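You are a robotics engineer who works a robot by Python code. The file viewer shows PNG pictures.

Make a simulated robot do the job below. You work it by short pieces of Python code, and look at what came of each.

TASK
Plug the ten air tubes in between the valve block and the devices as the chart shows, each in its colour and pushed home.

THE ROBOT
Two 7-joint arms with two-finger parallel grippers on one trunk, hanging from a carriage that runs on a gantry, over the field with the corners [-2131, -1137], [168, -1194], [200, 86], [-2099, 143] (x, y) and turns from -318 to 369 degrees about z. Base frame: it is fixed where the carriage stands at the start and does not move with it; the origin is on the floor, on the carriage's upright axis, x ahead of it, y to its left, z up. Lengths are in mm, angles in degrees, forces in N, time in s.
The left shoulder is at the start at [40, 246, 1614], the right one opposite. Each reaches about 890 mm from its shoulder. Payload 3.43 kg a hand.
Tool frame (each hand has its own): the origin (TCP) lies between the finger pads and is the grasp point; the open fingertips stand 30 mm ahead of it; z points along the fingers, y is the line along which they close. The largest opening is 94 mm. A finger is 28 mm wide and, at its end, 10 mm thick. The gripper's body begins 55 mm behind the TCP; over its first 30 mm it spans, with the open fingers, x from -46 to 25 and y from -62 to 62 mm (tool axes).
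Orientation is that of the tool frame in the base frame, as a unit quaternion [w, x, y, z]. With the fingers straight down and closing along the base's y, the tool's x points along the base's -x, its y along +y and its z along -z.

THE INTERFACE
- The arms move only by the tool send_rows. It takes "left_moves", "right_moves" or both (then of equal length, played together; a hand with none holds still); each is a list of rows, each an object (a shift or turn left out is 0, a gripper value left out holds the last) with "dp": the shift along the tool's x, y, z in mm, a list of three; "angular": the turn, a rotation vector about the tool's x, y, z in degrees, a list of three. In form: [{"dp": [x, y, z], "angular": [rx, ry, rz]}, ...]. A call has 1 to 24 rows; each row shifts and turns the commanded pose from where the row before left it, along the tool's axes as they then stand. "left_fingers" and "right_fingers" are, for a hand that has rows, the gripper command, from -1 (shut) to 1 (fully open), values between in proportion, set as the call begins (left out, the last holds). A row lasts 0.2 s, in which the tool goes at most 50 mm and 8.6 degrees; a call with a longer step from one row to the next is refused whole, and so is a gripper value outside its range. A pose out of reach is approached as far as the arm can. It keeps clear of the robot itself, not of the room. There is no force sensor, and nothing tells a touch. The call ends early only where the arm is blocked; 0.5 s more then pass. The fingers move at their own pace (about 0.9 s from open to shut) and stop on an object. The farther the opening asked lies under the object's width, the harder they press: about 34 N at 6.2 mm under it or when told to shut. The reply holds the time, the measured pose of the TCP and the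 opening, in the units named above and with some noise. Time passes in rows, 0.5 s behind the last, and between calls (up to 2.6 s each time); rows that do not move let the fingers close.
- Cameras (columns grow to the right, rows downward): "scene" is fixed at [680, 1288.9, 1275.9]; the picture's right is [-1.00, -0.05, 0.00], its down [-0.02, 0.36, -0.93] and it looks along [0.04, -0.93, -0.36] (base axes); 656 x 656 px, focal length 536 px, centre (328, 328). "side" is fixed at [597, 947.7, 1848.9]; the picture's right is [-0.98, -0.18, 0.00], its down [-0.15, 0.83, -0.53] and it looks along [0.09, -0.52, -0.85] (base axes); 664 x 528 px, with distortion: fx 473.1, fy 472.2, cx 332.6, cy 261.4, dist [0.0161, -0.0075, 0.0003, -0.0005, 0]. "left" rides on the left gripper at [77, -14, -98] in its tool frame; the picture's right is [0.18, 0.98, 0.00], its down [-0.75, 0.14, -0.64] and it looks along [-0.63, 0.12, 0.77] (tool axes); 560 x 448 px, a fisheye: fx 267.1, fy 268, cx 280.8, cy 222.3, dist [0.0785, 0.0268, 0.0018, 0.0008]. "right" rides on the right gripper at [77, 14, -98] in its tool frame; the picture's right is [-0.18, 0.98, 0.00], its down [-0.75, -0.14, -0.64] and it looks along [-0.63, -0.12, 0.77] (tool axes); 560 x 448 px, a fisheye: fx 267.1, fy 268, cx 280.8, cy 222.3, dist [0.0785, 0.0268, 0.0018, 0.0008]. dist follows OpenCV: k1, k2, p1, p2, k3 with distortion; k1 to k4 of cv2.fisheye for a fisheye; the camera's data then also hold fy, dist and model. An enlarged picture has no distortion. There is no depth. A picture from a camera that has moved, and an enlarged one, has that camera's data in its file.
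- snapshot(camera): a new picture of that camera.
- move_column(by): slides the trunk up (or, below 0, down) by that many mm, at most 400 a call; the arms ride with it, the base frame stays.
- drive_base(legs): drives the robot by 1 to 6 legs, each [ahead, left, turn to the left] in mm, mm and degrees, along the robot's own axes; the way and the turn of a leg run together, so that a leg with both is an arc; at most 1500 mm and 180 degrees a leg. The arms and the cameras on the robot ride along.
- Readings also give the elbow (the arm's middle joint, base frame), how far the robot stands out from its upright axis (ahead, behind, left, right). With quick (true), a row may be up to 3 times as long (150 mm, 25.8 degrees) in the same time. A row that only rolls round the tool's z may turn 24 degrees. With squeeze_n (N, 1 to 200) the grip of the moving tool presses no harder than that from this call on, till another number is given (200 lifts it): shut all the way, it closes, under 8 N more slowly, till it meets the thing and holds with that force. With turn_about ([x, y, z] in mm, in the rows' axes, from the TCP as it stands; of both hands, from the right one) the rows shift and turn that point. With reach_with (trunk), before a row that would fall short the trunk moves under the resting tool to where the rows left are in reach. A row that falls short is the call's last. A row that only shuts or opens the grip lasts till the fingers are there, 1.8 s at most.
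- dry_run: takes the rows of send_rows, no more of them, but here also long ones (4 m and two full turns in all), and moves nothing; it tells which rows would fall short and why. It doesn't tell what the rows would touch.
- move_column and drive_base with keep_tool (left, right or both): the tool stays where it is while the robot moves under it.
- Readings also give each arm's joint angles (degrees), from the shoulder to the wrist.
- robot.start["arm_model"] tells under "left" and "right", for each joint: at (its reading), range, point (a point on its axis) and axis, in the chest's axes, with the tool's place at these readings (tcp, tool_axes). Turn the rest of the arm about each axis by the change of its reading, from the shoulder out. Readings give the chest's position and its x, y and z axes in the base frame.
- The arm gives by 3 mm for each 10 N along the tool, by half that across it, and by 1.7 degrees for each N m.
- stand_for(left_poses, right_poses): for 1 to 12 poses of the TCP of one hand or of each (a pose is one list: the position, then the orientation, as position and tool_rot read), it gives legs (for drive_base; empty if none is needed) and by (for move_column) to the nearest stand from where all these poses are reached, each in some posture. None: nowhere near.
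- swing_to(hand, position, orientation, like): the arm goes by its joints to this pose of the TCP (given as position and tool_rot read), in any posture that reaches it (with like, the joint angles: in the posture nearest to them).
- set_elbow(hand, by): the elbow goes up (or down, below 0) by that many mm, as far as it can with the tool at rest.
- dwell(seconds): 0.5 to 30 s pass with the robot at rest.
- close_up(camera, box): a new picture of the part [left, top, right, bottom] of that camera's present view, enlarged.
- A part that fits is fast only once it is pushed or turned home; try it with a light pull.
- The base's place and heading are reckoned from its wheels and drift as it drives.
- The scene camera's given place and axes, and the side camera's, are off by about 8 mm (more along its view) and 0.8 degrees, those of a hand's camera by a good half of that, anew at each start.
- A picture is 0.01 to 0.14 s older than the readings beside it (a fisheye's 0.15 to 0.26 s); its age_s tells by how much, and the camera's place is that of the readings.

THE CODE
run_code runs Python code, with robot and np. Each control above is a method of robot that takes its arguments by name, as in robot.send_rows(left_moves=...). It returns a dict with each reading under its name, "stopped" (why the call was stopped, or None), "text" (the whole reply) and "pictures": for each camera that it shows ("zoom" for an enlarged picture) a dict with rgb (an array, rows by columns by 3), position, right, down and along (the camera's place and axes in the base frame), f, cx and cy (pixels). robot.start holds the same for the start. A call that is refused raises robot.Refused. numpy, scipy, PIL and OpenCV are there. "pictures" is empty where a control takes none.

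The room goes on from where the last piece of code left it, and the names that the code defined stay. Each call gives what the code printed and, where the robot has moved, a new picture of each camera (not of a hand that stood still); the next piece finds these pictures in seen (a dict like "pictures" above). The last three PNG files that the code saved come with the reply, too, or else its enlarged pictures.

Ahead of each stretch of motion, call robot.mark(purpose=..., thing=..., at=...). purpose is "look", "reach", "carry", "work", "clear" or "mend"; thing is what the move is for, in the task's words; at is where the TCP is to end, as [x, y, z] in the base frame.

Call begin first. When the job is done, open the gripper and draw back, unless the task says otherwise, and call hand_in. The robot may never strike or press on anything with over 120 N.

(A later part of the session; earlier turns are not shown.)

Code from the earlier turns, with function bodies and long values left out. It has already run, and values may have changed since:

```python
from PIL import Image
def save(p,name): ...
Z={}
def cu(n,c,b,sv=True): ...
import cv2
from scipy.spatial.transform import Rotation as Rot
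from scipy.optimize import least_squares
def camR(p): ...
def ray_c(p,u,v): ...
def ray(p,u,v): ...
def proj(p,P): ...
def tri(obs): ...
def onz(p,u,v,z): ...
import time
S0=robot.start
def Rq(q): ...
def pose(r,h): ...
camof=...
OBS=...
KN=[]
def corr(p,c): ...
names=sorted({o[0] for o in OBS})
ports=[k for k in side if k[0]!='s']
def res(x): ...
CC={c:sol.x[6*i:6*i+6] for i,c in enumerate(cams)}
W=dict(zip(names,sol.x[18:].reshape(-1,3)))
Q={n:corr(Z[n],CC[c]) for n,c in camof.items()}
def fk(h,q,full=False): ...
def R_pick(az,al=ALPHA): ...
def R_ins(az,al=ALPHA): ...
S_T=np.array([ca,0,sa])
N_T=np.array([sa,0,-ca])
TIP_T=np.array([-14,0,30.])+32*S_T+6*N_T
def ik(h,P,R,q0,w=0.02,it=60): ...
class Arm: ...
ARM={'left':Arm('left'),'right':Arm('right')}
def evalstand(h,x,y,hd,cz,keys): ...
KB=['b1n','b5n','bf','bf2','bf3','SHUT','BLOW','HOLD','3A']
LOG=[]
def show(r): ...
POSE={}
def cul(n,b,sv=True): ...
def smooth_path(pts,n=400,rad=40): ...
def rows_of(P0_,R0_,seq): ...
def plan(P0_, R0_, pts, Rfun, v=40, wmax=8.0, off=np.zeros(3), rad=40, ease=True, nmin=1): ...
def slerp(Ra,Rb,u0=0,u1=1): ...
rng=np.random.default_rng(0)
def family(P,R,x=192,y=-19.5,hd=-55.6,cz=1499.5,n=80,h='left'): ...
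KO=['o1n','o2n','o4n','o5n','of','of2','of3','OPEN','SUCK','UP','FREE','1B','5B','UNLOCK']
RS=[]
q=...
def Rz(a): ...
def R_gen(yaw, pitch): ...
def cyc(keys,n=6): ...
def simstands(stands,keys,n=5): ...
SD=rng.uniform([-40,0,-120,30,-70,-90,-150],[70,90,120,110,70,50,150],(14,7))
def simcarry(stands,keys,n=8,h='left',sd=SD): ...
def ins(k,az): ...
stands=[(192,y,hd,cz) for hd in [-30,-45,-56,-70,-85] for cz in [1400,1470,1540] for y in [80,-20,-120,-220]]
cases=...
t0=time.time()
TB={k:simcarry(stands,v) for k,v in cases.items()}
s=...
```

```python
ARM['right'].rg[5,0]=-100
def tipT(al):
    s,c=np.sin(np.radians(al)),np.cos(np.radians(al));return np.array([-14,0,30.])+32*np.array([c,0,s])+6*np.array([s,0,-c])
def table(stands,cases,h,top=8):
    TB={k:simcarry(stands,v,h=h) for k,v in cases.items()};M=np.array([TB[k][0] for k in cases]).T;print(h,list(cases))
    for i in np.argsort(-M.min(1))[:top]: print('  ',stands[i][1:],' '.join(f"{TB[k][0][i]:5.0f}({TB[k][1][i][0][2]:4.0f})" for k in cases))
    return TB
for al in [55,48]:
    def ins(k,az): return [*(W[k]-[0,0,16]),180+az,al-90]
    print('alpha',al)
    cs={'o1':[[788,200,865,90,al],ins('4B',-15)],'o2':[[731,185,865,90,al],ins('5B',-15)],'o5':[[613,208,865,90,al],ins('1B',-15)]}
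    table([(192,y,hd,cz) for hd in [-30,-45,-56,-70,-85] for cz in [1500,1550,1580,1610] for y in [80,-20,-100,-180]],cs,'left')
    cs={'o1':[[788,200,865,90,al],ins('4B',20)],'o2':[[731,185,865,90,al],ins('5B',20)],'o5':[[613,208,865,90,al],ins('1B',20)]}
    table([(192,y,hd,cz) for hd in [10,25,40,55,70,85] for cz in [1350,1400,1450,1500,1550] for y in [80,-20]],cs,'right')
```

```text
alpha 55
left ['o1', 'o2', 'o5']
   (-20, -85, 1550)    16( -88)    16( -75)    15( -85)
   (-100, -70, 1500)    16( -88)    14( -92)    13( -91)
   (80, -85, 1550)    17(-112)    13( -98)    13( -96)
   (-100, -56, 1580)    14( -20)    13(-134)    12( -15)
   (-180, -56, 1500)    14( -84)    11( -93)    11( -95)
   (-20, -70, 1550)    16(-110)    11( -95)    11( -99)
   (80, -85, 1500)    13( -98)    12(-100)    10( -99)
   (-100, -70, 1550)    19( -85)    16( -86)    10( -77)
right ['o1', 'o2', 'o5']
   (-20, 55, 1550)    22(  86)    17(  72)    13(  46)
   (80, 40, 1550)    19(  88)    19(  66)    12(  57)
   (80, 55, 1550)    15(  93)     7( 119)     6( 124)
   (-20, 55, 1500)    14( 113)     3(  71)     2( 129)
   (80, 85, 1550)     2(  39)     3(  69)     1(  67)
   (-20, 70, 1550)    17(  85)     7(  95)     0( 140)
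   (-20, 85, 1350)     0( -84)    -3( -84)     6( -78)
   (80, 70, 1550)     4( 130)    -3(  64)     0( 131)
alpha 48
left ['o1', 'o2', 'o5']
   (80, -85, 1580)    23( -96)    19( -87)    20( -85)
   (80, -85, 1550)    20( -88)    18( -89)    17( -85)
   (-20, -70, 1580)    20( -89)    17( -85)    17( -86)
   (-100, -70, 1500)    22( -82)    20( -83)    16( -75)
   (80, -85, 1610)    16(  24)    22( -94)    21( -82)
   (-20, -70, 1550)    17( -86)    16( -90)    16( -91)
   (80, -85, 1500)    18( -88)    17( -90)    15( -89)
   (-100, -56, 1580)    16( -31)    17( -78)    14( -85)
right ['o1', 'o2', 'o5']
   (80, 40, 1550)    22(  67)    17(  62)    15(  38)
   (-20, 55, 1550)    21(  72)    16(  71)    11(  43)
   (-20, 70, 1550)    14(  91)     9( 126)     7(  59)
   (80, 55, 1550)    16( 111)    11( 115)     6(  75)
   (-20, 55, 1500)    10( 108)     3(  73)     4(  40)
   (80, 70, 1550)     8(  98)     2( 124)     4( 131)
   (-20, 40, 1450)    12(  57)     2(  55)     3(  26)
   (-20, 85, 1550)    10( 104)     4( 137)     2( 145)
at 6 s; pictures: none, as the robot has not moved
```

```python
def quat(R):
    x,y,z,w=Rot.from_matrix(R).as_quat();return [float(w),float(x),float(y),float(z)]
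# plug o2 axis from the fixed camera
tp=W['o2nt'];bt=onz(Q['a'],304,142,865.2);az=np.degrees(np.arctan2(*(tp-bt)[1::-1]));print(tp,bt,az)
R=R_pick(az);hov=tp+[0,0,75]-R@TIP_T
robot.mark(purpose='reach',thing='orange tube, valve end',at=(tp-R@TIP_T).tolist())
r=robot.drive_base(legs=[[0,0,-29.5]]);show(r)
r=robot.move_column(by=35);show(r)
c=r['chest position'];hd=np.degrees(np.arctan2(r['chest axes'][0][1],r['chest axes'][0][0]));print(c,hd)
Rb=Rz(hd);q,e,m=ARM['left'].ik((Rb.T@(hov-c))[None],(Rb.T@R)[None],np.array([[7,72,-86,82,-66,-9,95.]]));print(q,e,m)
r=robot.swing_to(hand='left',position=hov.tolist(),orientation=quat(R),like=q[0].tolist());show(r);print(hov,np.round(quat(R),3).tolist())
CP,CR=hov.copy(),R.copy()
```

```text
[731.2 184.9 865. ] [739.6 132.8 865.2] 99.20688475706065
t 7.8 stopped None pos [513.9, -244.4, 1018.8] q [0.0, 0.675, 0.738, 0.0] w 94.2 J [-29.8, -4.2, 9.3, 127.9, 7.4, -97.9, -17.5] chest [191.9, -19.5, 1499.5]
t 8.9 stopped None pos [513.5, -244.6, 1052.1] q [0.0, 0.675, 0.738, 0.0] w 94.2 J [-29.8, -4.0, 9.1, 128.0, 7.7, -98.1, -17.5] chest [191.0, -19.9, 1532.1]
[191.0, -19.9, 1532.1] -84.84188414482304
[[  7.8  71.4 -87.   74.5 -65.5   1.2  94.7]] [0.] [18.5]
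t 13.2 stopped None pos [738.6, 136.7, 963.1] q [-0.352, 0.574, 0.676, 0.299] w 94.2 J [5.2, 70.9, -83.3, 73.6, -66.5, 0.4, 93.9] chest [191.3, -20.2, 1535.2]
[738.9 137.  962.7] [-0.352, 0.575, 0.676, 0.299]
at 13 s; pictures: scene, right, left, side
```

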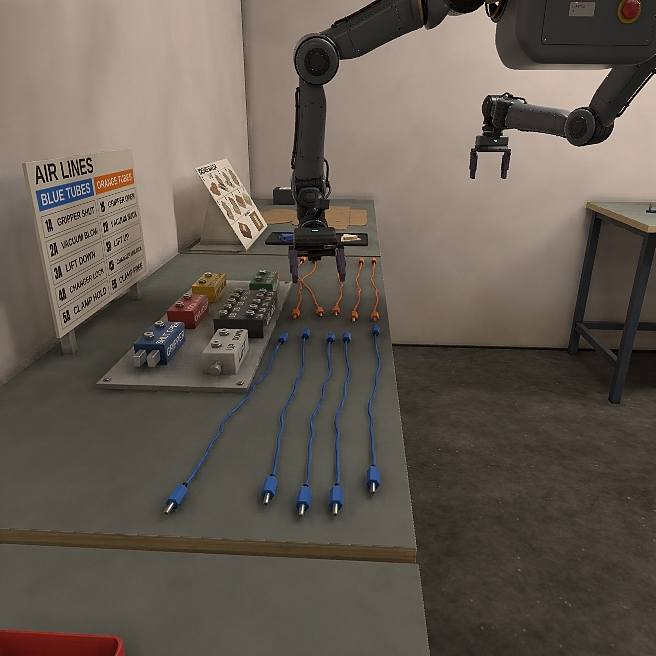

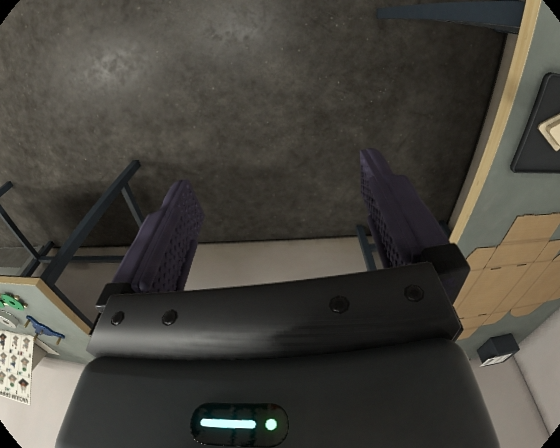

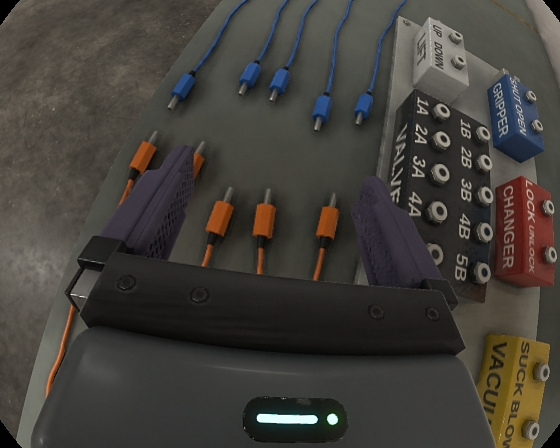

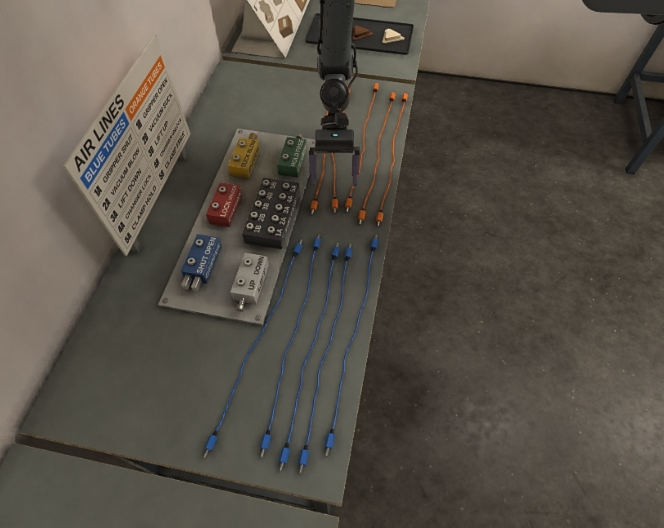

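```python
cul('L2a',[205,160,355,290]);cul('L2b',[400,90,520,290]);cu('L2c','scene',[265,225,375,335])
```

```text
at 13 s; pictures: L2a.png, L2b.png, L2c.png
```

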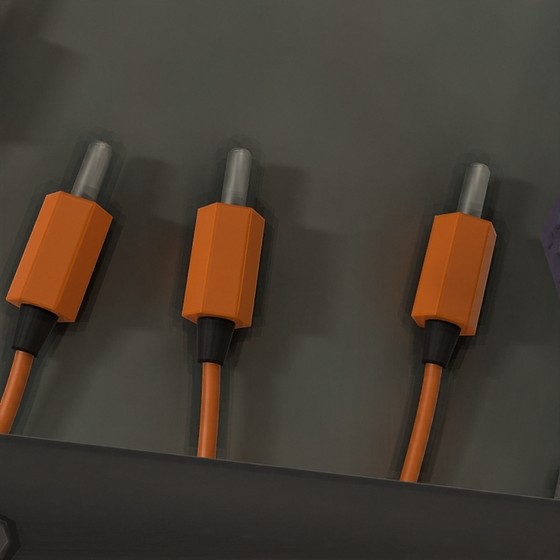

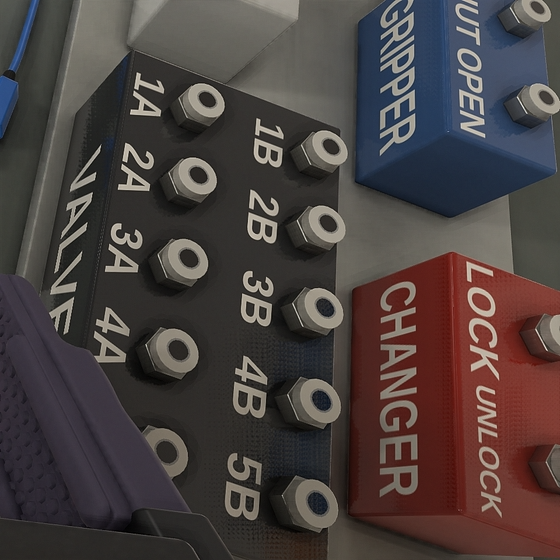

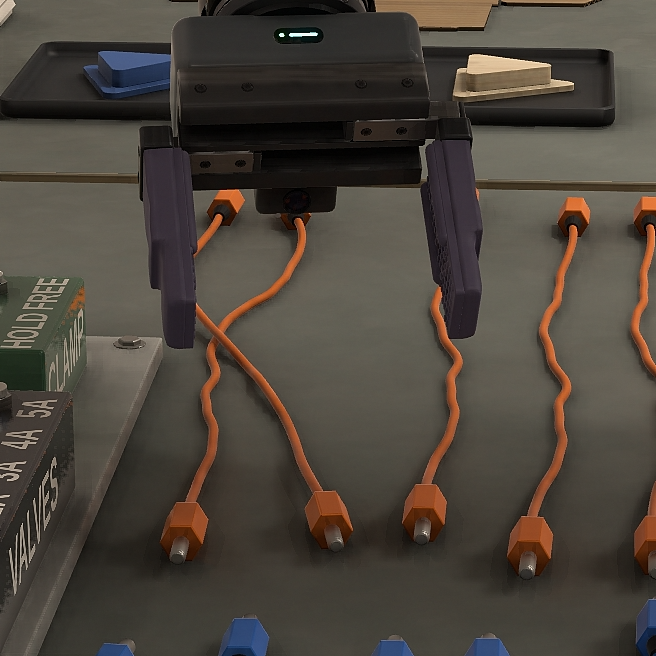

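```python
cu('L2d','side',[285,120,395,230]);cul('L2e',[160,50,380,150]);cul('L2f',[430,15,560,165])
```

```text
at 13 s; pictures: L2d.png, L2e.png, L2f.png
```

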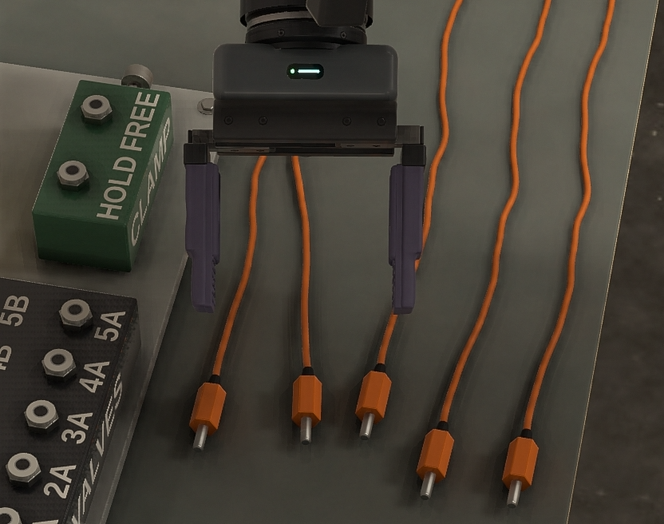

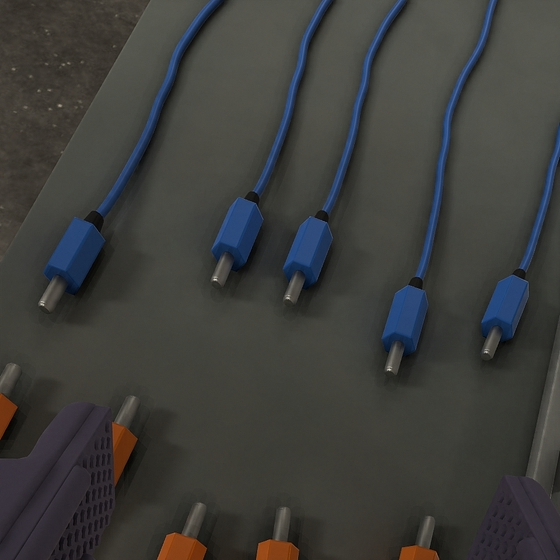

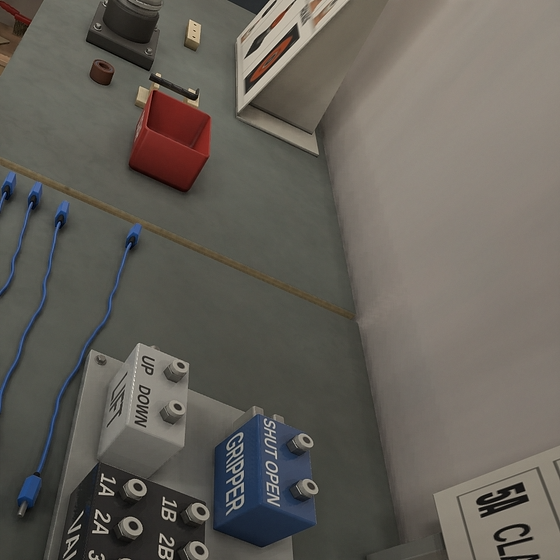

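```python
from scipy import ndimage as ndi
print(np.round(Z['L2b']['along'],3).tolist(),np.round(seen['left']['along'],3).tolist())
def samp(img,uv): 
    return np.stack([ndi.map_coordinates(img[...,c].astype(float),[uv[...,1],uv[...,0]],order=1,mode='nearest') for c in range(3)],-1)
def port_px(p,uv,z=915.3,srch=1.5):
    # refine the centre of a port's bright ring; returns pixel, quality
    c=onz(p,uv[0],uv[1],z);th=np.linspace(0,2*np.pi,48,endpoint=False);D=np.c_[np.cos(th),np.sin(th),0*th]
    for it,s in enumerate([srch,0.9,0.6]):
        rr=np.arange(3.4-s,3.4+s,0.05);Pts=c+D[:,None]*rr[None,:,None]
        I=samp(p['rgb'],proj(p,Pts.reshape(-1,3)).reshape(len(th),-1,2)).mean(-1)
        G=ndi.gaussian_filter1d(I,3,axis=1,order=1,mode='nearest');k=G.argmax(1);r=rr[k];w=np.clip(G.max(1),0,None)
        A=np.c_[D[:,:2],np.ones(len(th))];ww=w.copy()
        for _ in range(5):
            x=np.linalg.lstsq(A*ww[:,None],r*ww,rcond=None)[0];e=r-A@x;ww=w/np.sqrt(1+(e/0.12)**2)
        c=c+[x[0],x[1],0]
    return proj(p,c)[0],x[2],float(np.median(np.abs(e)))
camof.update({'L1a':'left','L1b':'left','L1c':'scene','L2a':'left','L2b':'left','L2c':'scene','L2d':'side','L2e':'left','L2f':'left','p':'left','q':'left'})
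# view = one rest of the hand; stand = one rest of the base
VIEW={'L1a':1,'L1b':1,'L2a':2,'L2b':2,'L2e':2,'L2f':2};STAND={0:0,1:1,2:2};VP={0:LOG[0] if False else S0,1:POSE['L1a'],2:POSE['L2a']}
new=[('L1a',{'HOLD':(277,251),'FREE':(125,312),'SUCK':(416,362),'BLOW':(276,408)}),
('L2b',{'1A':(207,100),'2A':(198,175),'3A':(189,258),'4A':(179,350),'1B':(331,147),'2B':(329,223),'3B':(325,307),'4B':(321,400),'5B':(317,503),'OPEN':(546,97),'SHUT':(537,7)}),
('L2f',{'UP':(181,368),'DOWN':(177,408),'SHUT':(307,440),'OPEN':(311,487)})]
for n,d in new:
    for k,uv in d.items():
        if n=='L2b' and k=='SHUT': continue
        px,rad,e=port_px(corr(Z[n],np.zeros(6)),uv);print(n,k,uv,px,round(rad,2),round(e,2));OBS.append((k,n,*px))
# refine the old port picks as well
for i,(k,n,u,v) in enumerate(OBS):
    if k in ports and n in('plate_side','plate_scene','o'):
        px,rad,e=port_px(Q[n],(u,v))
        if np.hypot(*(px-[u,v]))<2: OBS[i]=(k,n,*px)
for k,a in {'5B':(311,118),'4B':(291,173),'3B':(270,229),'2B':(249,287),'1B':(227,346),'5A':(416,133),'4A':(398,188),'3A':(379,245),'2A':(358,304),'1A':(338,365),'UNLOCK':(84,154),'LOCK':(47,237)}.items():
    px,rad,e=port_px(Q['c'],a);OBS.append((k,'c',*px))
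for k,a in [('b5nb',(103,217)),('b4nb',(257,196)),('b3nb',(325,215)),('b2nb',(418,280)),('b1nb',(522,272))]: OBS.append((k,'L2e',*a))
for k,a,b,c,d in [('o3nb',(23,350),(381,365),(426,484),(386,139)),('o2nb',(210,363),(307,367),(322,491),(304,142)),('o1nb',(434,365),(216,375),(190,501),(204,151))]:
    OBS+=[(k,'L2a',*a),(k,'L2d',*b),(k,'a',*d)]
OBS+=[('o3nt','L2a',101,143),('o2nt','L2a',239,150),('o1nt','L2a',480,165)]
OBS+=[('o3nt','L2c',422,537),('o2nt','L2c',336,546),('o1nt','L2c',177,556)]
TOOLOBS=[('p',0,[14,-47,30],(417,114)),('p',0,[-14,-47,30],(427,272)),('q',0,[14,47,30],(138,138)),('q',0,[-14,47,30],(78,277)),
 ('L2c',2,[-14,47,30],(193,347)),('L2c',2,[-14,-47,30],(448,338)),('L2d',2,[-14,47,30],(212,312)),('L2d',2,[-14,-47,30],(394,314)),
 ('L1c',1,[14,-47,30],(402,463)),('L1c',1,[-14,-47,30],(360,455)),('L1c',1,[14,47,30],(220,488))]
def drift(d,c=np.array([192,-20,0.])):
    R=Rz(d[2]);return R,c-R@c+[d[0],d[1],0]
def xf(p,R,t):
    q=dict(p);q['position']=R@p['position']+t
    for a in('right','down','along'):q[a]=R@p[a]
    return q
cams=['scene','side','right','left']
def runBA(init=None):
    global names
    names=sorted({o[0] for o in OBS});views=sorted(VP);stands_=sorted(set(STAND.values())-{0})
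    X0=np.array([W[k] if k in W else tri([(corr(Z[o[1]],CC.get(camof[o[1]],np.zeros(6))),o[2],o[3]) for o in OBS if o[0]==k])[0] for k in names])
    nv,ns=len(views),len(stands_);byn={}
    for k,n,u,v in OBS: byn.setdefault(n,[]).append((names.index(k),u,v))
    byn={n:np.array(v) for n,v in byn.items()}
    def unpack(x):
        C={c:x[6*i:6*i+6] for i,c in enumerate(cams)};D={s:x[24+3*i:27+3*i] for i,s in enumerate(stands_)};D[0]=np.zeros(3);o=24+3*ns
        V={v:x[o+6*i:o+6*i+6] for i,v in enumerate(views)};o+=6*nv;return C,D,V,x[o:o+2],x[o+2:].reshape(-1,3)
    def vT(v,D,V):
        R,t=drift(D[STAND[v]]);p=np.array(VP[v]['left_position']);Rv=Rot.from_rotvec(np.radians(V[v][:3])).as_matrix();tv=p-Rv@p+V[v][3:]
        return R@Rv,R@tv+t
    def res(x):
        C,D,V,F,X=unpack(x);r=[];QQ={}
        for n in set(byn)|{t[0] for t in TOOLOBS}|{k[1] for k in KN}:
            q=corr(Z[n],C[camof[n]])
            if camof[n]=='left': q=xf(q,*vT(VIEW.get(n,0),D,V))
            QQ[n]=q
        for n,a in byn.items():
            sg=np.array([0.5 if names[int(i)] in ports else 1.5 for i in a[:,0]])[:,None]
            r.append(((proj(QQ[n],X[a[:,0].astype(int)])-a[:,1:])/sg).ravel())
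        for P,n,u,v in KN: r.append((proj(QQ[n],P)[0]-[u,v])/3.0)
        for n,v,t,uv in TOOLOBS:
            p,R=pose(VP[v],'left');Rv,tv=vT(v,D,V);t=np.array(t,float);t[0]+=np.sign(t[0])*F[0];t[2]+=F[1]
            r.append((proj(QQ[n],Rv@(p+R@t)+tv)[0]-uv)/(4.0 if camof[n]=='left' else 2.))
        for c in cams:
            s=0.55 if c in('right','left') else 1;r+=[C[c][:3]/(0.6*s),C[c][3:]/(np.array([5,5,9])*s)]
        for s in stands_: r.append(D[s]/[6,6,0.6])
        for v in views: r.append(V[v]/[.1,.1,.1,.5,.5,.5])
        r.append(F/1.0)
        zp=np.array([X[names.index(k)][2] for k in ports]); r.append((zp-zp.mean())/0.1)
        zt=np.array([X[i][2] for i,k in enumerate(names) if k[0] in 'ob']); r.append((zt-zt.mean())/0.7)
        return np.concatenate(r)
    x0=np.r_[np.concatenate([CC.get(c,np.zeros(6)) for c in cams]),np.zeros(3*ns+6*nv+2),X0.ravel()]
    sol=least_squares(res,x0,loss='soft_l1',f_scale=2,max_nfev=30)
    C,D,V,F,X=unpack(sol.x);print('rms',np.sqrt(np.mean(sol.fun**2)),'max',np.abs(sol.fun).max())
    return C,D,V,F,dict(zip(names,X))
t0=time.time();C_,D_,V_,F_,W_=runBA();print(time.time()-t0)
for d in (C_,D_,V_):print({c:np.round(v,2).tolist() for c,v in d.items()})
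print(F_)
for k in W_: print(k,W_[k],end='; ')
```

```text
[0.075, 0.282, -0.957] [0.075, 0.282, -0.957]
L1a HOLD (277, 251) [276.5 251.9] 3.63 0.05
L1a FREE (125, 312) [125.2 312.3] 3.62 0.07
L1a SUCK (416, 362) [416.4 363.3] 3.66 0.04
L1a BLOW (276, 408) [275.3 408.5] 3.65 0.05
L2b 1A (207, 100) [206.9  99.1] 3.67 0.03
L2b 2A (198, 175) [198.2 174.7] 3.67 0.04
L2b 3A (189, 258) [188.6 257.8] 3.66 0.04
L2b 4A (179, 350) [178.  349.6] 3.67 0.03
L2b 1B (331, 147) [330.7 146.3] 3.69 0.05
L2b 2B (329, 223) [327.9 223. ] 3.69 0.04
L2b 3B (325, 307) [324.8 307.2] 3.67 0.04
L2b 4B (321, 400) [321.1 400.1] 3.66 0.04
L2b 5B (317, 503) [317.2 503. ] 3.66 0.05
L2b OPEN (546, 97) [545.9  97.2] 3.69 0.05
L2f UP (181, 368) [180.3 365.6] 3.48 0.08
L2f DOWN (177, 408) [177.2 406.7] 3.66 0.05
L2f SHUT (307, 440) [306.1 439.6] 3.66 0.07
L2f OPEN (311, 487) [310.7 485.8] 3.69 0.05
rms 0.828366983757075 max 3.7838108633352476
7.566120624542236
{'scene': [-0.52, 0.54, 0.24, 4.16, -0.74, -9.38], 'side': [0.15, -0.21, 0.21, 3.37, -2.37, -0.97], 'right': [-0.5, 0.05, -0.08, 2.31, -2.04, -0.21], 'left': [-0.12, -0.35, 0.24, 1.45, -0.78, 0.1]}
{1: [0.28, -0.76, 0.07], 2: [0.16, -4.22, 0.29], 0: [0.0, 0.0, 0.0]}
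{0: [-0.0, 0.0, 0.0, -0.0, -0.0, -0.0], 1: [-0.02, -0.14, 0.0, 0.0, -0.01, 0.49], 2: [0.05, 0.12, 0.02, 0.0, -0.03, -0.58]}
[-0.6 -0.8]
1A [866.3 302.  918.7]; 1B [920.4 300.7 918.8]; 2A [865.4 266.1 918.8]; 2B [919.5 264.6 918.8]; 3A [864.5 230.  918.8]; 3B [918.6 228.5 918.8]; 4A [863.6 193.9 918.7]; 4B [917.6 192.5 918.7]; 5A [862.5 158.2 918.7]; 5B [916.8 156.5 918.7]; BLOW [1018.    29.1  918.7]; DOWN [896.8 402.4 918.8]; FREE [886.6   2.5 918.7]; HOLD [888.3  56.6 918.7]; LOCK [1023.4  252.7  918.8]; OPEN [1026.1  369.   918.8]; SHUT [1027.2  423.2  918.7]; SUCK [1018.1   83.5  918.7]; UNLOCK [1021.8  199.   918.8]; UP [898.2 456.8 918.7]; b1ft [873.7 822.7 867.5]; b1nb [803.6 338.3 868.6]; b2ft [764.8 803.2 867.5]; b2nb [757.4 313.9 868.1]; b3ft [722.8 821.4 867.5]; b3nb [707.2 332.  868.2]; b4ft [684.8 818.3 867.4]; b4nb [675.  329.1 868.2]; b5ft [641.2 779.2 867.2]; b5nb [616.2 290.6 868. ]; o1fb [ 771.  -284.2  868.2]; o1nb [787.9 149.4 868.1]; o1nt [787.6 201.9 868. ]; o2fb [ 811.6 -290.9  867.9]; o2nb [737.8 134.8 868.1]; o2nt [729.9 186.5 867.6]; o3fb [ 688.6 -310.7  868.4]; o3nb [697.3 125.7 868. ]; o3nt [698.3 177.6 867.9]; o4fb [ 632.4 -275.9  867.9]; o4nt [659.5 212.7 867.9]; o5fb [ 593.9 -278.6  868.2]; o5nt [612.7 209.6 867.9]; s1 [1071.3  513.   873.3]; s2 [847.7 517.7 872. ]; s3 [832.8 -56.2 872.3];
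at 13 s; pictures: none, as the robot has not moved
```

```python
CC,DD,W=C_,D_,W_;CURS=2
def toR(P):
    R,t=drift(DD[CURS]);return (np.asarray(P)-t)@R
def cam(p,name):
    q=corr(p,CC[name])
    if name in('scene','side'):
        R,t=drift(DD[CURS]);q=xf(q,R.T,-R.T@t)
    return q
from scipy.spatial import ConvexHull
PL=dict(L=26.,r=8.08,S=16.,rs=3.0,ch=0.8)
def frame(a,up):
    a=a/np.linalg.norm(a);n=up-a*(a@up);n/=np.linalg.norm(n);return a,n,np.cross(a,n)
def plug_verts(o,a,n,roll=0,pl=PL):
    b=np.cross(a,n);th=np.radians(roll+np.arange(6)*60);D=np.cos(th)[:,None]*b+np.sin(th)[:,None]*n;c=pl['ch']
    return np.r_[o+D*(pl['r']-c),o-a*c+D*pl['r'],o-a*(pl['L']-c)+D*pl['r'],o-a*pl['L']+D*(pl['r']-c)]
def colness(I,col):
    I=I.astype(float);s=I.sum(-1)+30
    return (I[...,0]-I[...,2])/s if col=='o' else (I[...,2]-I[...,0])/s
def edge_meas(p,o,a,n,roll,col,srch,pl=PL,stem=True,body=True):
    out=[]
    if body:
        V=plug_verts(o,a,n,roll,pl);uv=proj(p,V);hv=ConvexHull(uv).vertices;cen=uv.mean(0)
        for i,j in zip(hv,np.roll(hv,-1)):
            d=uv[j]-uv[i];L=np.linalg.norm(d)
            if L<8: continue
            nn=np.array([d[1],-d[0]])/L
            if nn@(uv[i]-cen)<0: nn=-nn
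            for t in np.linspace(0.15,0.85,max(2,int(L/7))):
                x=uv[i]+t*d;ss=np.arange(-srch,srch+.01,0.25);c=colness(samp(p['rgb'],x+ss[:,None]*nn),col);g=-ndi.gaussian_filter1d(c,3,order=1,mode='nearest');k=g.argmax()
                if 2<k<len(ss)-3 and c[max(0,k-10)]-c[min(len(ss)-1,k+10)]>0.12: out.append(('b',i,j,t,x+ss[k]*nn,nn))
    if stem:
        for sg in(1,-1):
            for s in np.linspace(4,pl['S']-2,9):
                x=proj(p,stem_pt(p,o,a,s,sg,pl))[0];nn=x-proj(p,o+a*s)[0];d=np.diff(proj(p,[o+a*s,o+a*(s+1)]),axis=0)[0];d/=np.linalg.norm(d);nn-=d*(nn@d);nn/=np.linalg.norm(nn)
                ss=np.arange(-srch,srch+.01,0.25);c=np.mean([samp(p['rgb'],x+ss[:,None]*nn+e*d).mean(-1) for e in(-1,0,1)],0);g=np.abs(ndi.gaussian_filter1d(c,3,order=1,mode='nearest'));k=g.argmax()
                if 2<k<len(ss)-3 and g[k]>0.6: out.append(('s',s,sg,0,x+ss[k]*nn,nn))
    return out
def stem_pt(p,o,a,s,sg,pl=PL):
    c=o+a*s;v=np.cross(a,c-p['position']);return c+sg*pl['rs']*v/np.linalg.norm(v)
def edge_res(p,E,o,a,n,roll,pl=PL):
    if not E: return np.zeros(0)
    V=plug_verts(o,a,n,roll,pl);P=np.array([V[i]+t*(V[j]-V[i]) if k=='b' else stem_pt(p,o,a,i,j,pl) for k,i,j,t,x,nn in E])
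    return ((proj(p,P)-np.array([e[4] for e in E]))*np.array([e[5] for e in E])).sum(1)
def draw_plug(img,p,o,a,n,roll,E=(),pl=PL):
    uv=proj(p,plug_verts(o,a,n,roll,pl));h=uv[ConvexHull(uv).vertices];cv2.polylines(img,[np.round(h*16).astype(np.int32)],True,(0,255,0),1,cv2.LINE_AA,4)
    b=np.cross(a,n);th=np.linspace(0,2*np.pi,30);c=proj(p,o+a*(pl['S']-0.7)+pl['rs']*(np.cos(th)[:,None]*b+np.sin(th)[:,None]*n));cv2.polylines(img,[np.round(c*16).astype(np.int32)],True,(0,255,255),1,cv2.LINE_AA,4)
    for sg in(1,-1): cv2.polylines(img,[np.round(proj(p,[stem_pt(p,o,a,s,sg,pl) for s in(0,pl['S']-0.7)])*16).astype(np.int32)],False,(0,255,255),1,cv2.LINE_AA,4)
    for e in E: cv2.circle(img,tuple(int(v) for v in np.round(e[4])),1,(255,0,255),-1)
UP=np.array([0,0,1.])
def avec(az): return np.array([np.cos(np.radians(az)),np.sin(np.radians(az)),0])
def fit_table(ps,o,az,col,freez=False,srch=(12,6,3,2.5),sizes=False):
    x=np.array([*o,az,26,8.08,3.0]);x0=x.copy()
    def un(x): return x[:3],avec(x[3]),UP,0,dict(PL,L=x[4],r=x[5],rs=x[6]) if sizes else PL
    for s in srch:
        Es=[edge_meas(p,*un(x)[:4],col,s,un(x)[4],stem=s<7) for p in ps]
        f=lambda y:np.concatenate([edge_res(p,E,*un(y)) for p,E in zip(ps,Es)]+[[(y[2]-x0[2])*(0.01 if freez else 100)],(y[4:]-x0[4:])*0.01,(y[:2]-x0[:2])*.01])
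        so=least_squares(f,x,loss='cauchy',f_scale=max(0.5,s/5));x=so.x
    return x,Es,float(np.median(np.abs(so.fun)))
ps=[cam(Z['L2a'],'left'),cam(Z['L2c'],'scene'),cam(Z['L2d'],'side')]
ims=[p['rgb'].copy() for p in ps]
for k in['o1','o2','o3']:
    t,b=toR(W[k+'nt']),toR(W[k+'nb']);az=np.degrees(np.arctan2(*(t-b)[1::-1]));o=t-16*avec(az)
    x,Es,e=fit_table(ps,o,az,'o',freez=True,sizes=True,srch=(6,4,3,2.5));print(k,o,az,np.round(x,2).tolist(),e,[len(E) for E in Es])
    for im,p,E in zip(ims,ps,Es): draw_plug(im,p,x[:3],avec(x[3]),UP,0,E,dict(PL,L=x[4],r=x[5],rs=x[6]))
Image.fromarray(ims[0]).resize((1120,1120),Image.BICUBIC).save('v1.png')
Image.fromarray(ims[1][440:620,130:480]).resize((1050,540),Image.BICUBIC).save('v2.png')
Image.fromarray(ims[2][330:480,160:420]).resize((1040,600),Image.BICUBIC).save('v3.png')
```

```text
o1 [788.6 187.  868. ] 90.03065987969394 [789.05, 187.43, 867.53, 90.03, 27.19, 8.43, 2.97] 0.36731987827470775 [58, 34, 39]
o2 [733.1 172.2 867.6] 98.47367409249267 [733.28, 172.6, 867.53, 98.23, 26.47, 8.41, 2.94] 0.21401613279035056 [56, 37, 36]
o3 [698.7 163.3 867.9] 88.68209683758249 [699.17, 163.45, 867.64, 88.73, 26.93, 8.39, 2.94] 0.21661493042001032 [61, 37, 39]
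at 13 s; pictures: v1.png, v2.png, v3.png
```

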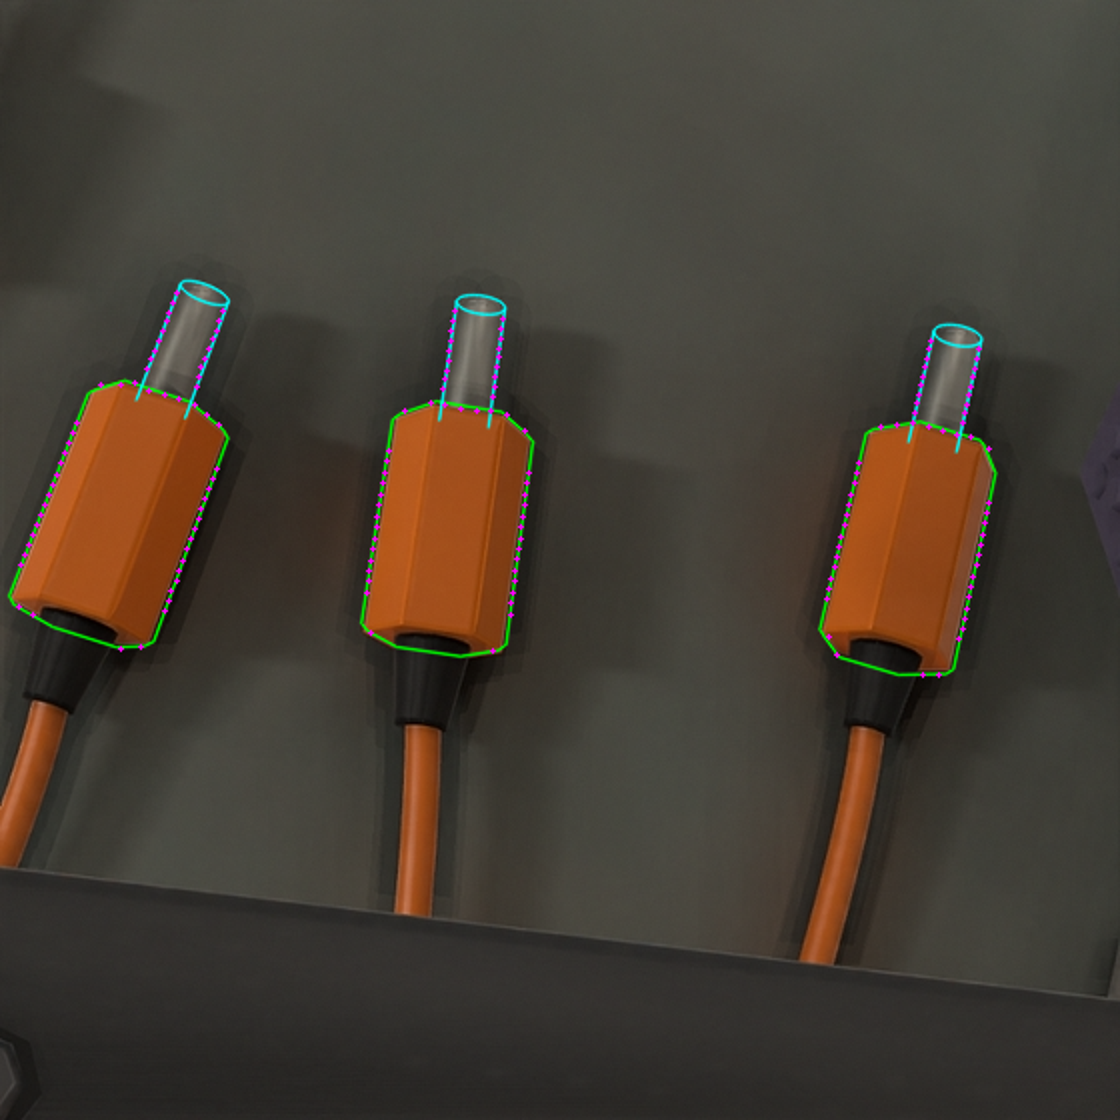

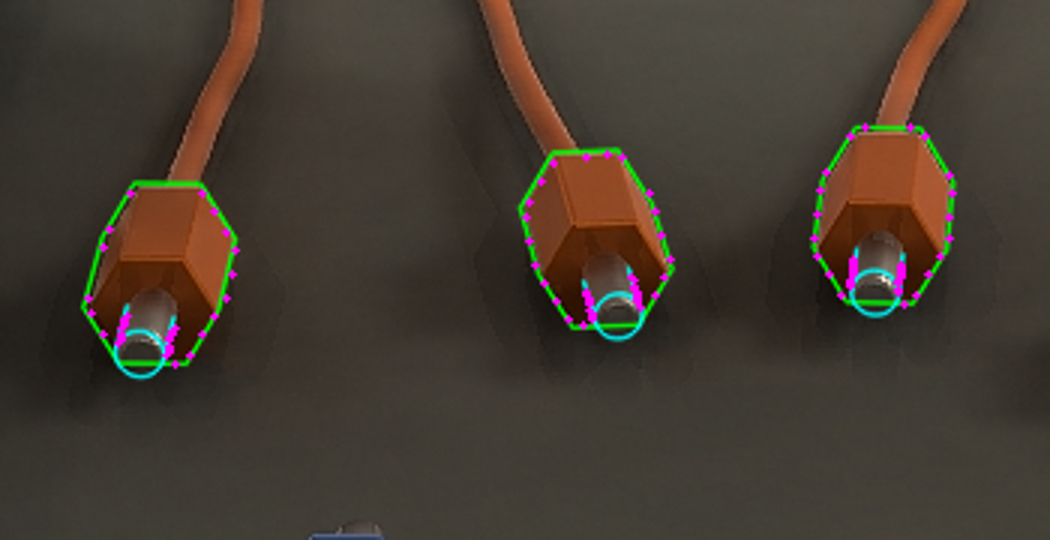

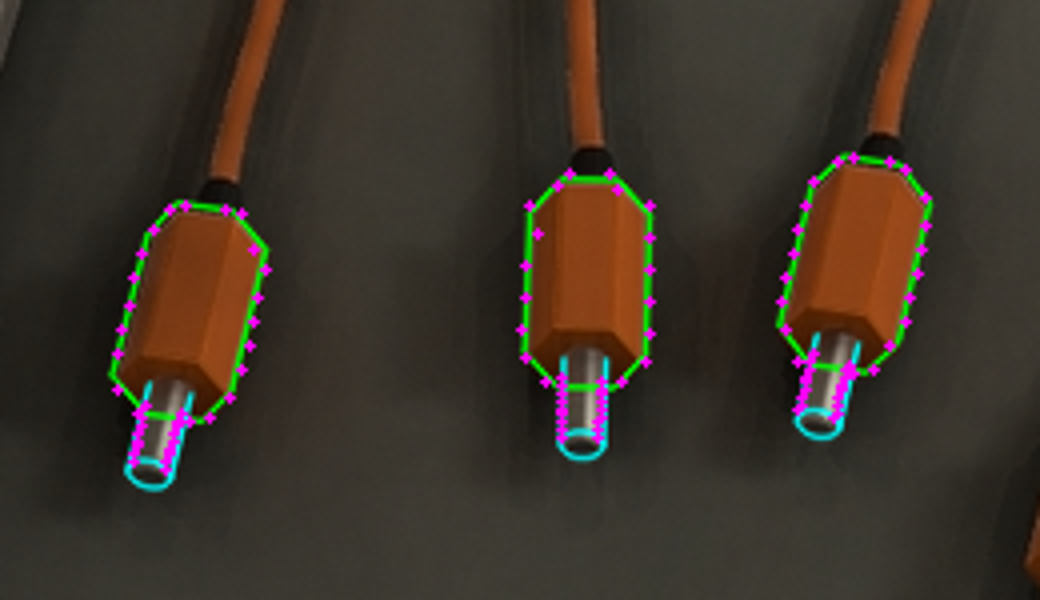

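```python
def colness(I,col):
    I=I.astype(float);d=(I[...,0]-I[...,2])/100
    return d if col=='o' else -d
PL.update(S=15.5,r=8.1)
O_T=np.array([-14,0,30.])+15.5*S_T+6*N_T
def fcmd(w): return float(-1+2*w/94.2)
def send(seq,fingers=None,**kw):
    global CP,CR
    r=None
    for i in range(0,len(seq),24):
        part=seq[i:i+24];a=dict(left_moves=rows_of(CP,CR,part),**kw)
        if fingers is not None: a['left_fingers']=fingers
        r=robot.send_rows(**a);CP,CR=part[-1][0].copy(),part[-1][1].copy();show(r)
        p,R=pose(r,'left');print('   err',p-CP,np.round(np.degrees(Rot.from_matrix(R@CR.T).as_rotvec()),2).tolist())
        if r['stopped']: print(r['text'][:600]);break
    return r
def dry(seq):
    t=robot.dry_run(left_moves=rows_of(CP,CR,seq))['text'];print(len(seq),t);return t.startswith('every')
def zoom_at(n,c,P,half,sv=True):
    p=cam(seen[c] if c in seen else S0['pictures'][c],c) if c!='left' else cam(robot.snapshot(camera='left')['pictures']['left'],'left')
    u,v=proj(p,P)[0];H,Wd=p['rgb'].shape[:2];hh=half*(H/Wd if c=='side' else 1)
    u=np.clip(u,half,Wd-half);v=np.clip(v,hh,H-hh)
    cu(n,c,[int(u-half),int(v-hh),int(u-half)+2*half,int(v-hh)+int(2*hh)],sv);camof[n]=c;POSE[n]=LOG[-1]
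    return cam(Z[n],c)
x,Es,e=fit_table(ps,[733.3,172.6,867.6],98.3,'o',freez=True,sizes=True,srch=(4,3,2.5));print(np.round(x,2).tolist(),e)
og,az=x[:3],x[3];R=R_pick(az);G=og-R@O_T
seq=plan(CP,CR,[G+[0,0,18]],slerp(CR,R),v=15,nmin=5)
if dry(seq): r=send(seq,fcmd(25))
pl_=zoom_at('L3a','left',og,47);pc=zoom_at('L3c','scene',og+[0,0,15],55);psd=zoom_at('L3d','side',og,55)
```

```text
[733.28, 172.47, 867.32, 98.23, 26.75, 8.02, 2.94] 0.01888349267514626
5 every row is in reach
t 14.7 stopped None pos [737.7, 140.0, 910.5] q [-0.351, 0.58, 0.67, 0.302] w 24.6 J [5.7, 59.9, -85.0, 57.4, -65.2, 1.3, 88.2] chest [191.3, -20.2, 1535.2]
   err [-0.2 -0.8  2.5] [0.15, 0.17, 0.08]
at 15 s; pictures: scene, left, side, L3a.png, L3c.png, L3d.png
```

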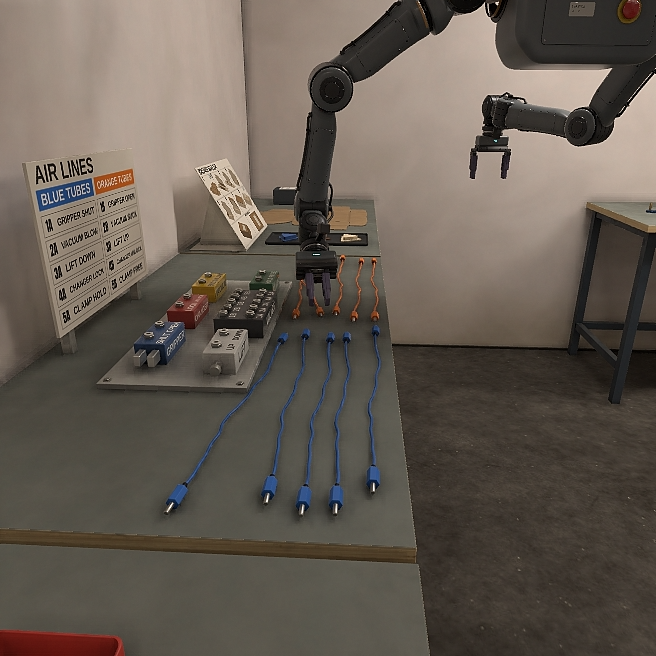

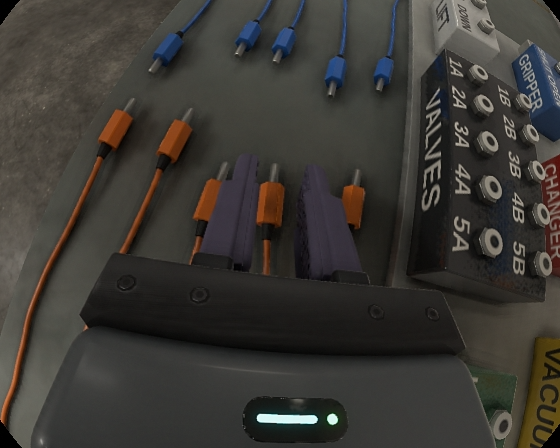

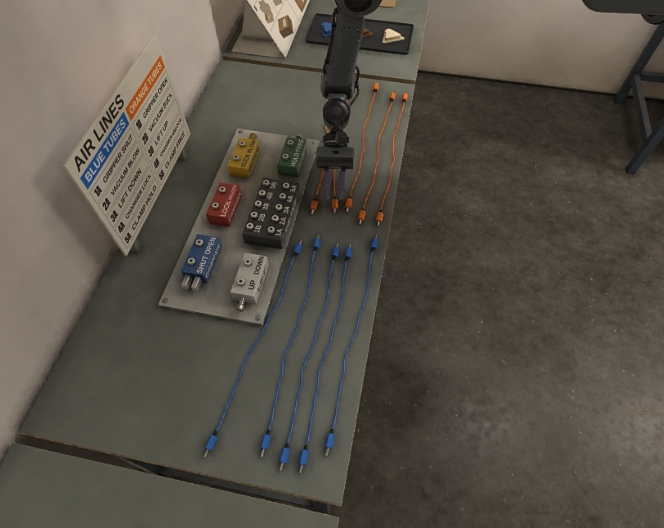

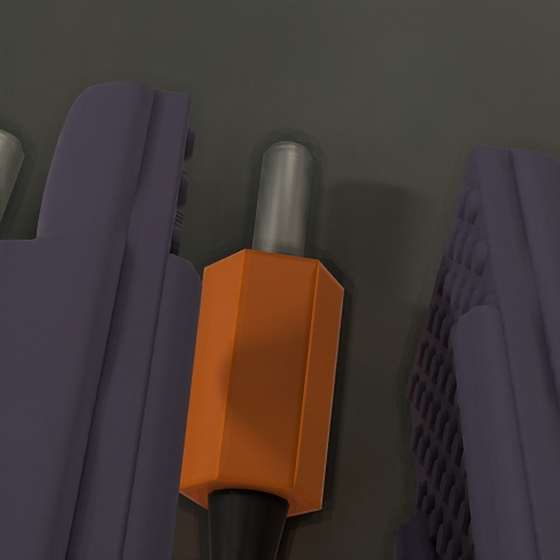

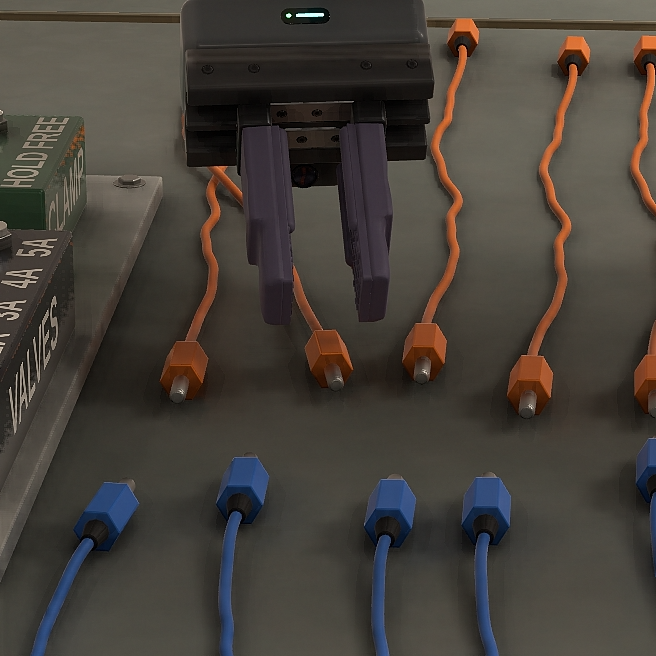

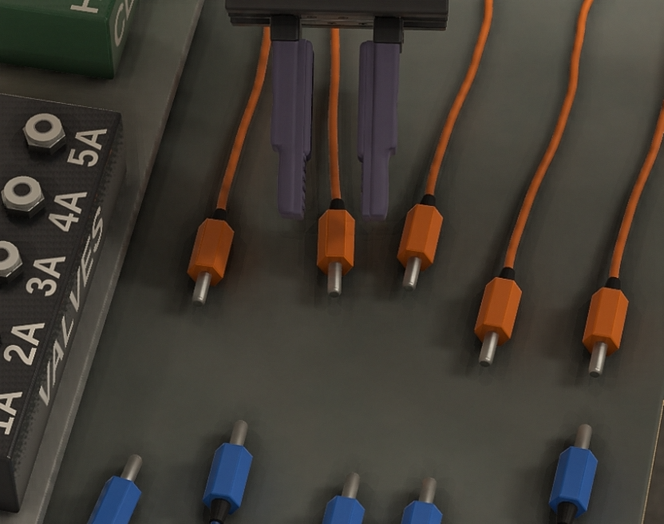

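```python
def mount(pic,r):
    p,R=pose(r,'left');return R.T@(pic['position']-p),R.T@camR(pic)
for pic,r_ in [(S0['pictures']['left'],S0),(Z['L1a'],POSE['L1a']),(Z['L2a'],POSE['L2a']),(Z['L3a'],POSE['L3a']),(seen['left'],POSE['L3a'])]:
    t,M=mount(pic,r_);print(t,np.round(M.T.ravel(),4).tolist(),pic['position'],pic['age_s'])
pn=cam(Z['L3a'],'left');print(robot.snapshot(camera='left')['pictures']['left']['position'])
print('cmd',CP)
ps=[pl_,pc,psd]
x,Es,e=fit_table(ps,og,az,'o',freez=True,srch=(8,4,3,2.5));print(np.round(x,2).tolist(),e)
x2,_,e=fit_table(ps[1:],og,az,'o',freez=True,srch=(4,3,2.5));print(np.round(x2,2).tolist(),e)
x3,_,e=fit_table(ps[:1],og,az,'o',freez=True,srch=(8,4,3,2.5));print(np.round(x3,2).tolist(),e)
p,R=pose(LOG[-1],'left');w=LOG[-1]['left_width']/2
def finger_pts(p,R,w):
    return [p+np.array([[14,s*w,0],[14,s*w,30],[-14,s*w,30],[-14,s*(w+10),30],[14,s*(w+10),30],[14,s*w,30]])@R.T for s in(1,-1)]
def crop_draw(pic,polys,box,sc,name):
    im=cv2.resize(pic['rgb'][box[1]:box[3],box[0]:box[2]],None,fx=sc,fy=sc,interpolation=cv2.INTER_CUBIC)
    im=np.clip(255*(im/255.)**0.7,0,255).astype(np.uint8)
    for P in polys:
        uv=(proj(pic,P)-box[:2]+0.5)*sc-0.5;cv2.polylines(im,[np.round(uv*16).astype(np.int32)],False,(0,255,0),1,cv2.LINE_AA,4)
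    Image.fromarray(im).save(name)
F=finger_pts(p,R,w)
crop_draw(pc,F,np.array([240,230,420,410]),5,'v1.png');crop_draw(psd,F,np.array([250,130,430,310]),5,'v2.png');crop_draw(pl_,F,np.array([0,0,560,560]),1.5,'v3.png')
```

```text
[ 75.1 -13.7 -99.3] [0.183, 0.9831, 0.0004, -0.7545, 0.1407, -0.641, -0.6303, 0.117, 0.7675] [ 176.6  286.1 1231.7] 0.171
[ 78.2 -12.5 -99.9] [0.1829, 0.9831, 0.0002, -0.7546, 0.1405, -0.641, -0.6302, 0.1171, 0.7675] [ 527.1   -2.3 1117.5] 0.184
[ 78.2 -12.8 -99.4] [0.183, 0.9831, -0.002, -0.7534, 0.1389, -0.6427, -0.6315, 0.1191, 0.7661] [ 731.9   98.5 1084.1] 0.159
[ 77.1 -13.7 -96.1] [0.1824, 0.9832, -0.0019, -0.7525, 0.1383, -0.6439, -0.6328, 0.1189, 0.7651] [ 729.5  103.6 1028.7] 0.181
[ 77.1 -13.7 -96.1] [0.1824, 0.9832, -0.0019, -0.7525, 0.1383, -0.6439, -0.6328, 0.1189, 0.7651] [ 729.5  103.6 1028.7] 0.181
[ 729.5  103.6 1028.7]
cmd [737.9 140.8 908. ]
[733.05, 172.86, 867.69, 95.97, 26.0, 8.08, 3.0] 0.7120693734102648
[733.36, 172.18, 867.46, 98.02, 26.0, 8.08, 3.0] 0.2033011828945689
[731.98, 171.96, 871.28, 99.25, 26.0, 8.08, 3.0] 0.17223018440670126
at 15 s; pictures: v1.png, v2.png, v3.png
```

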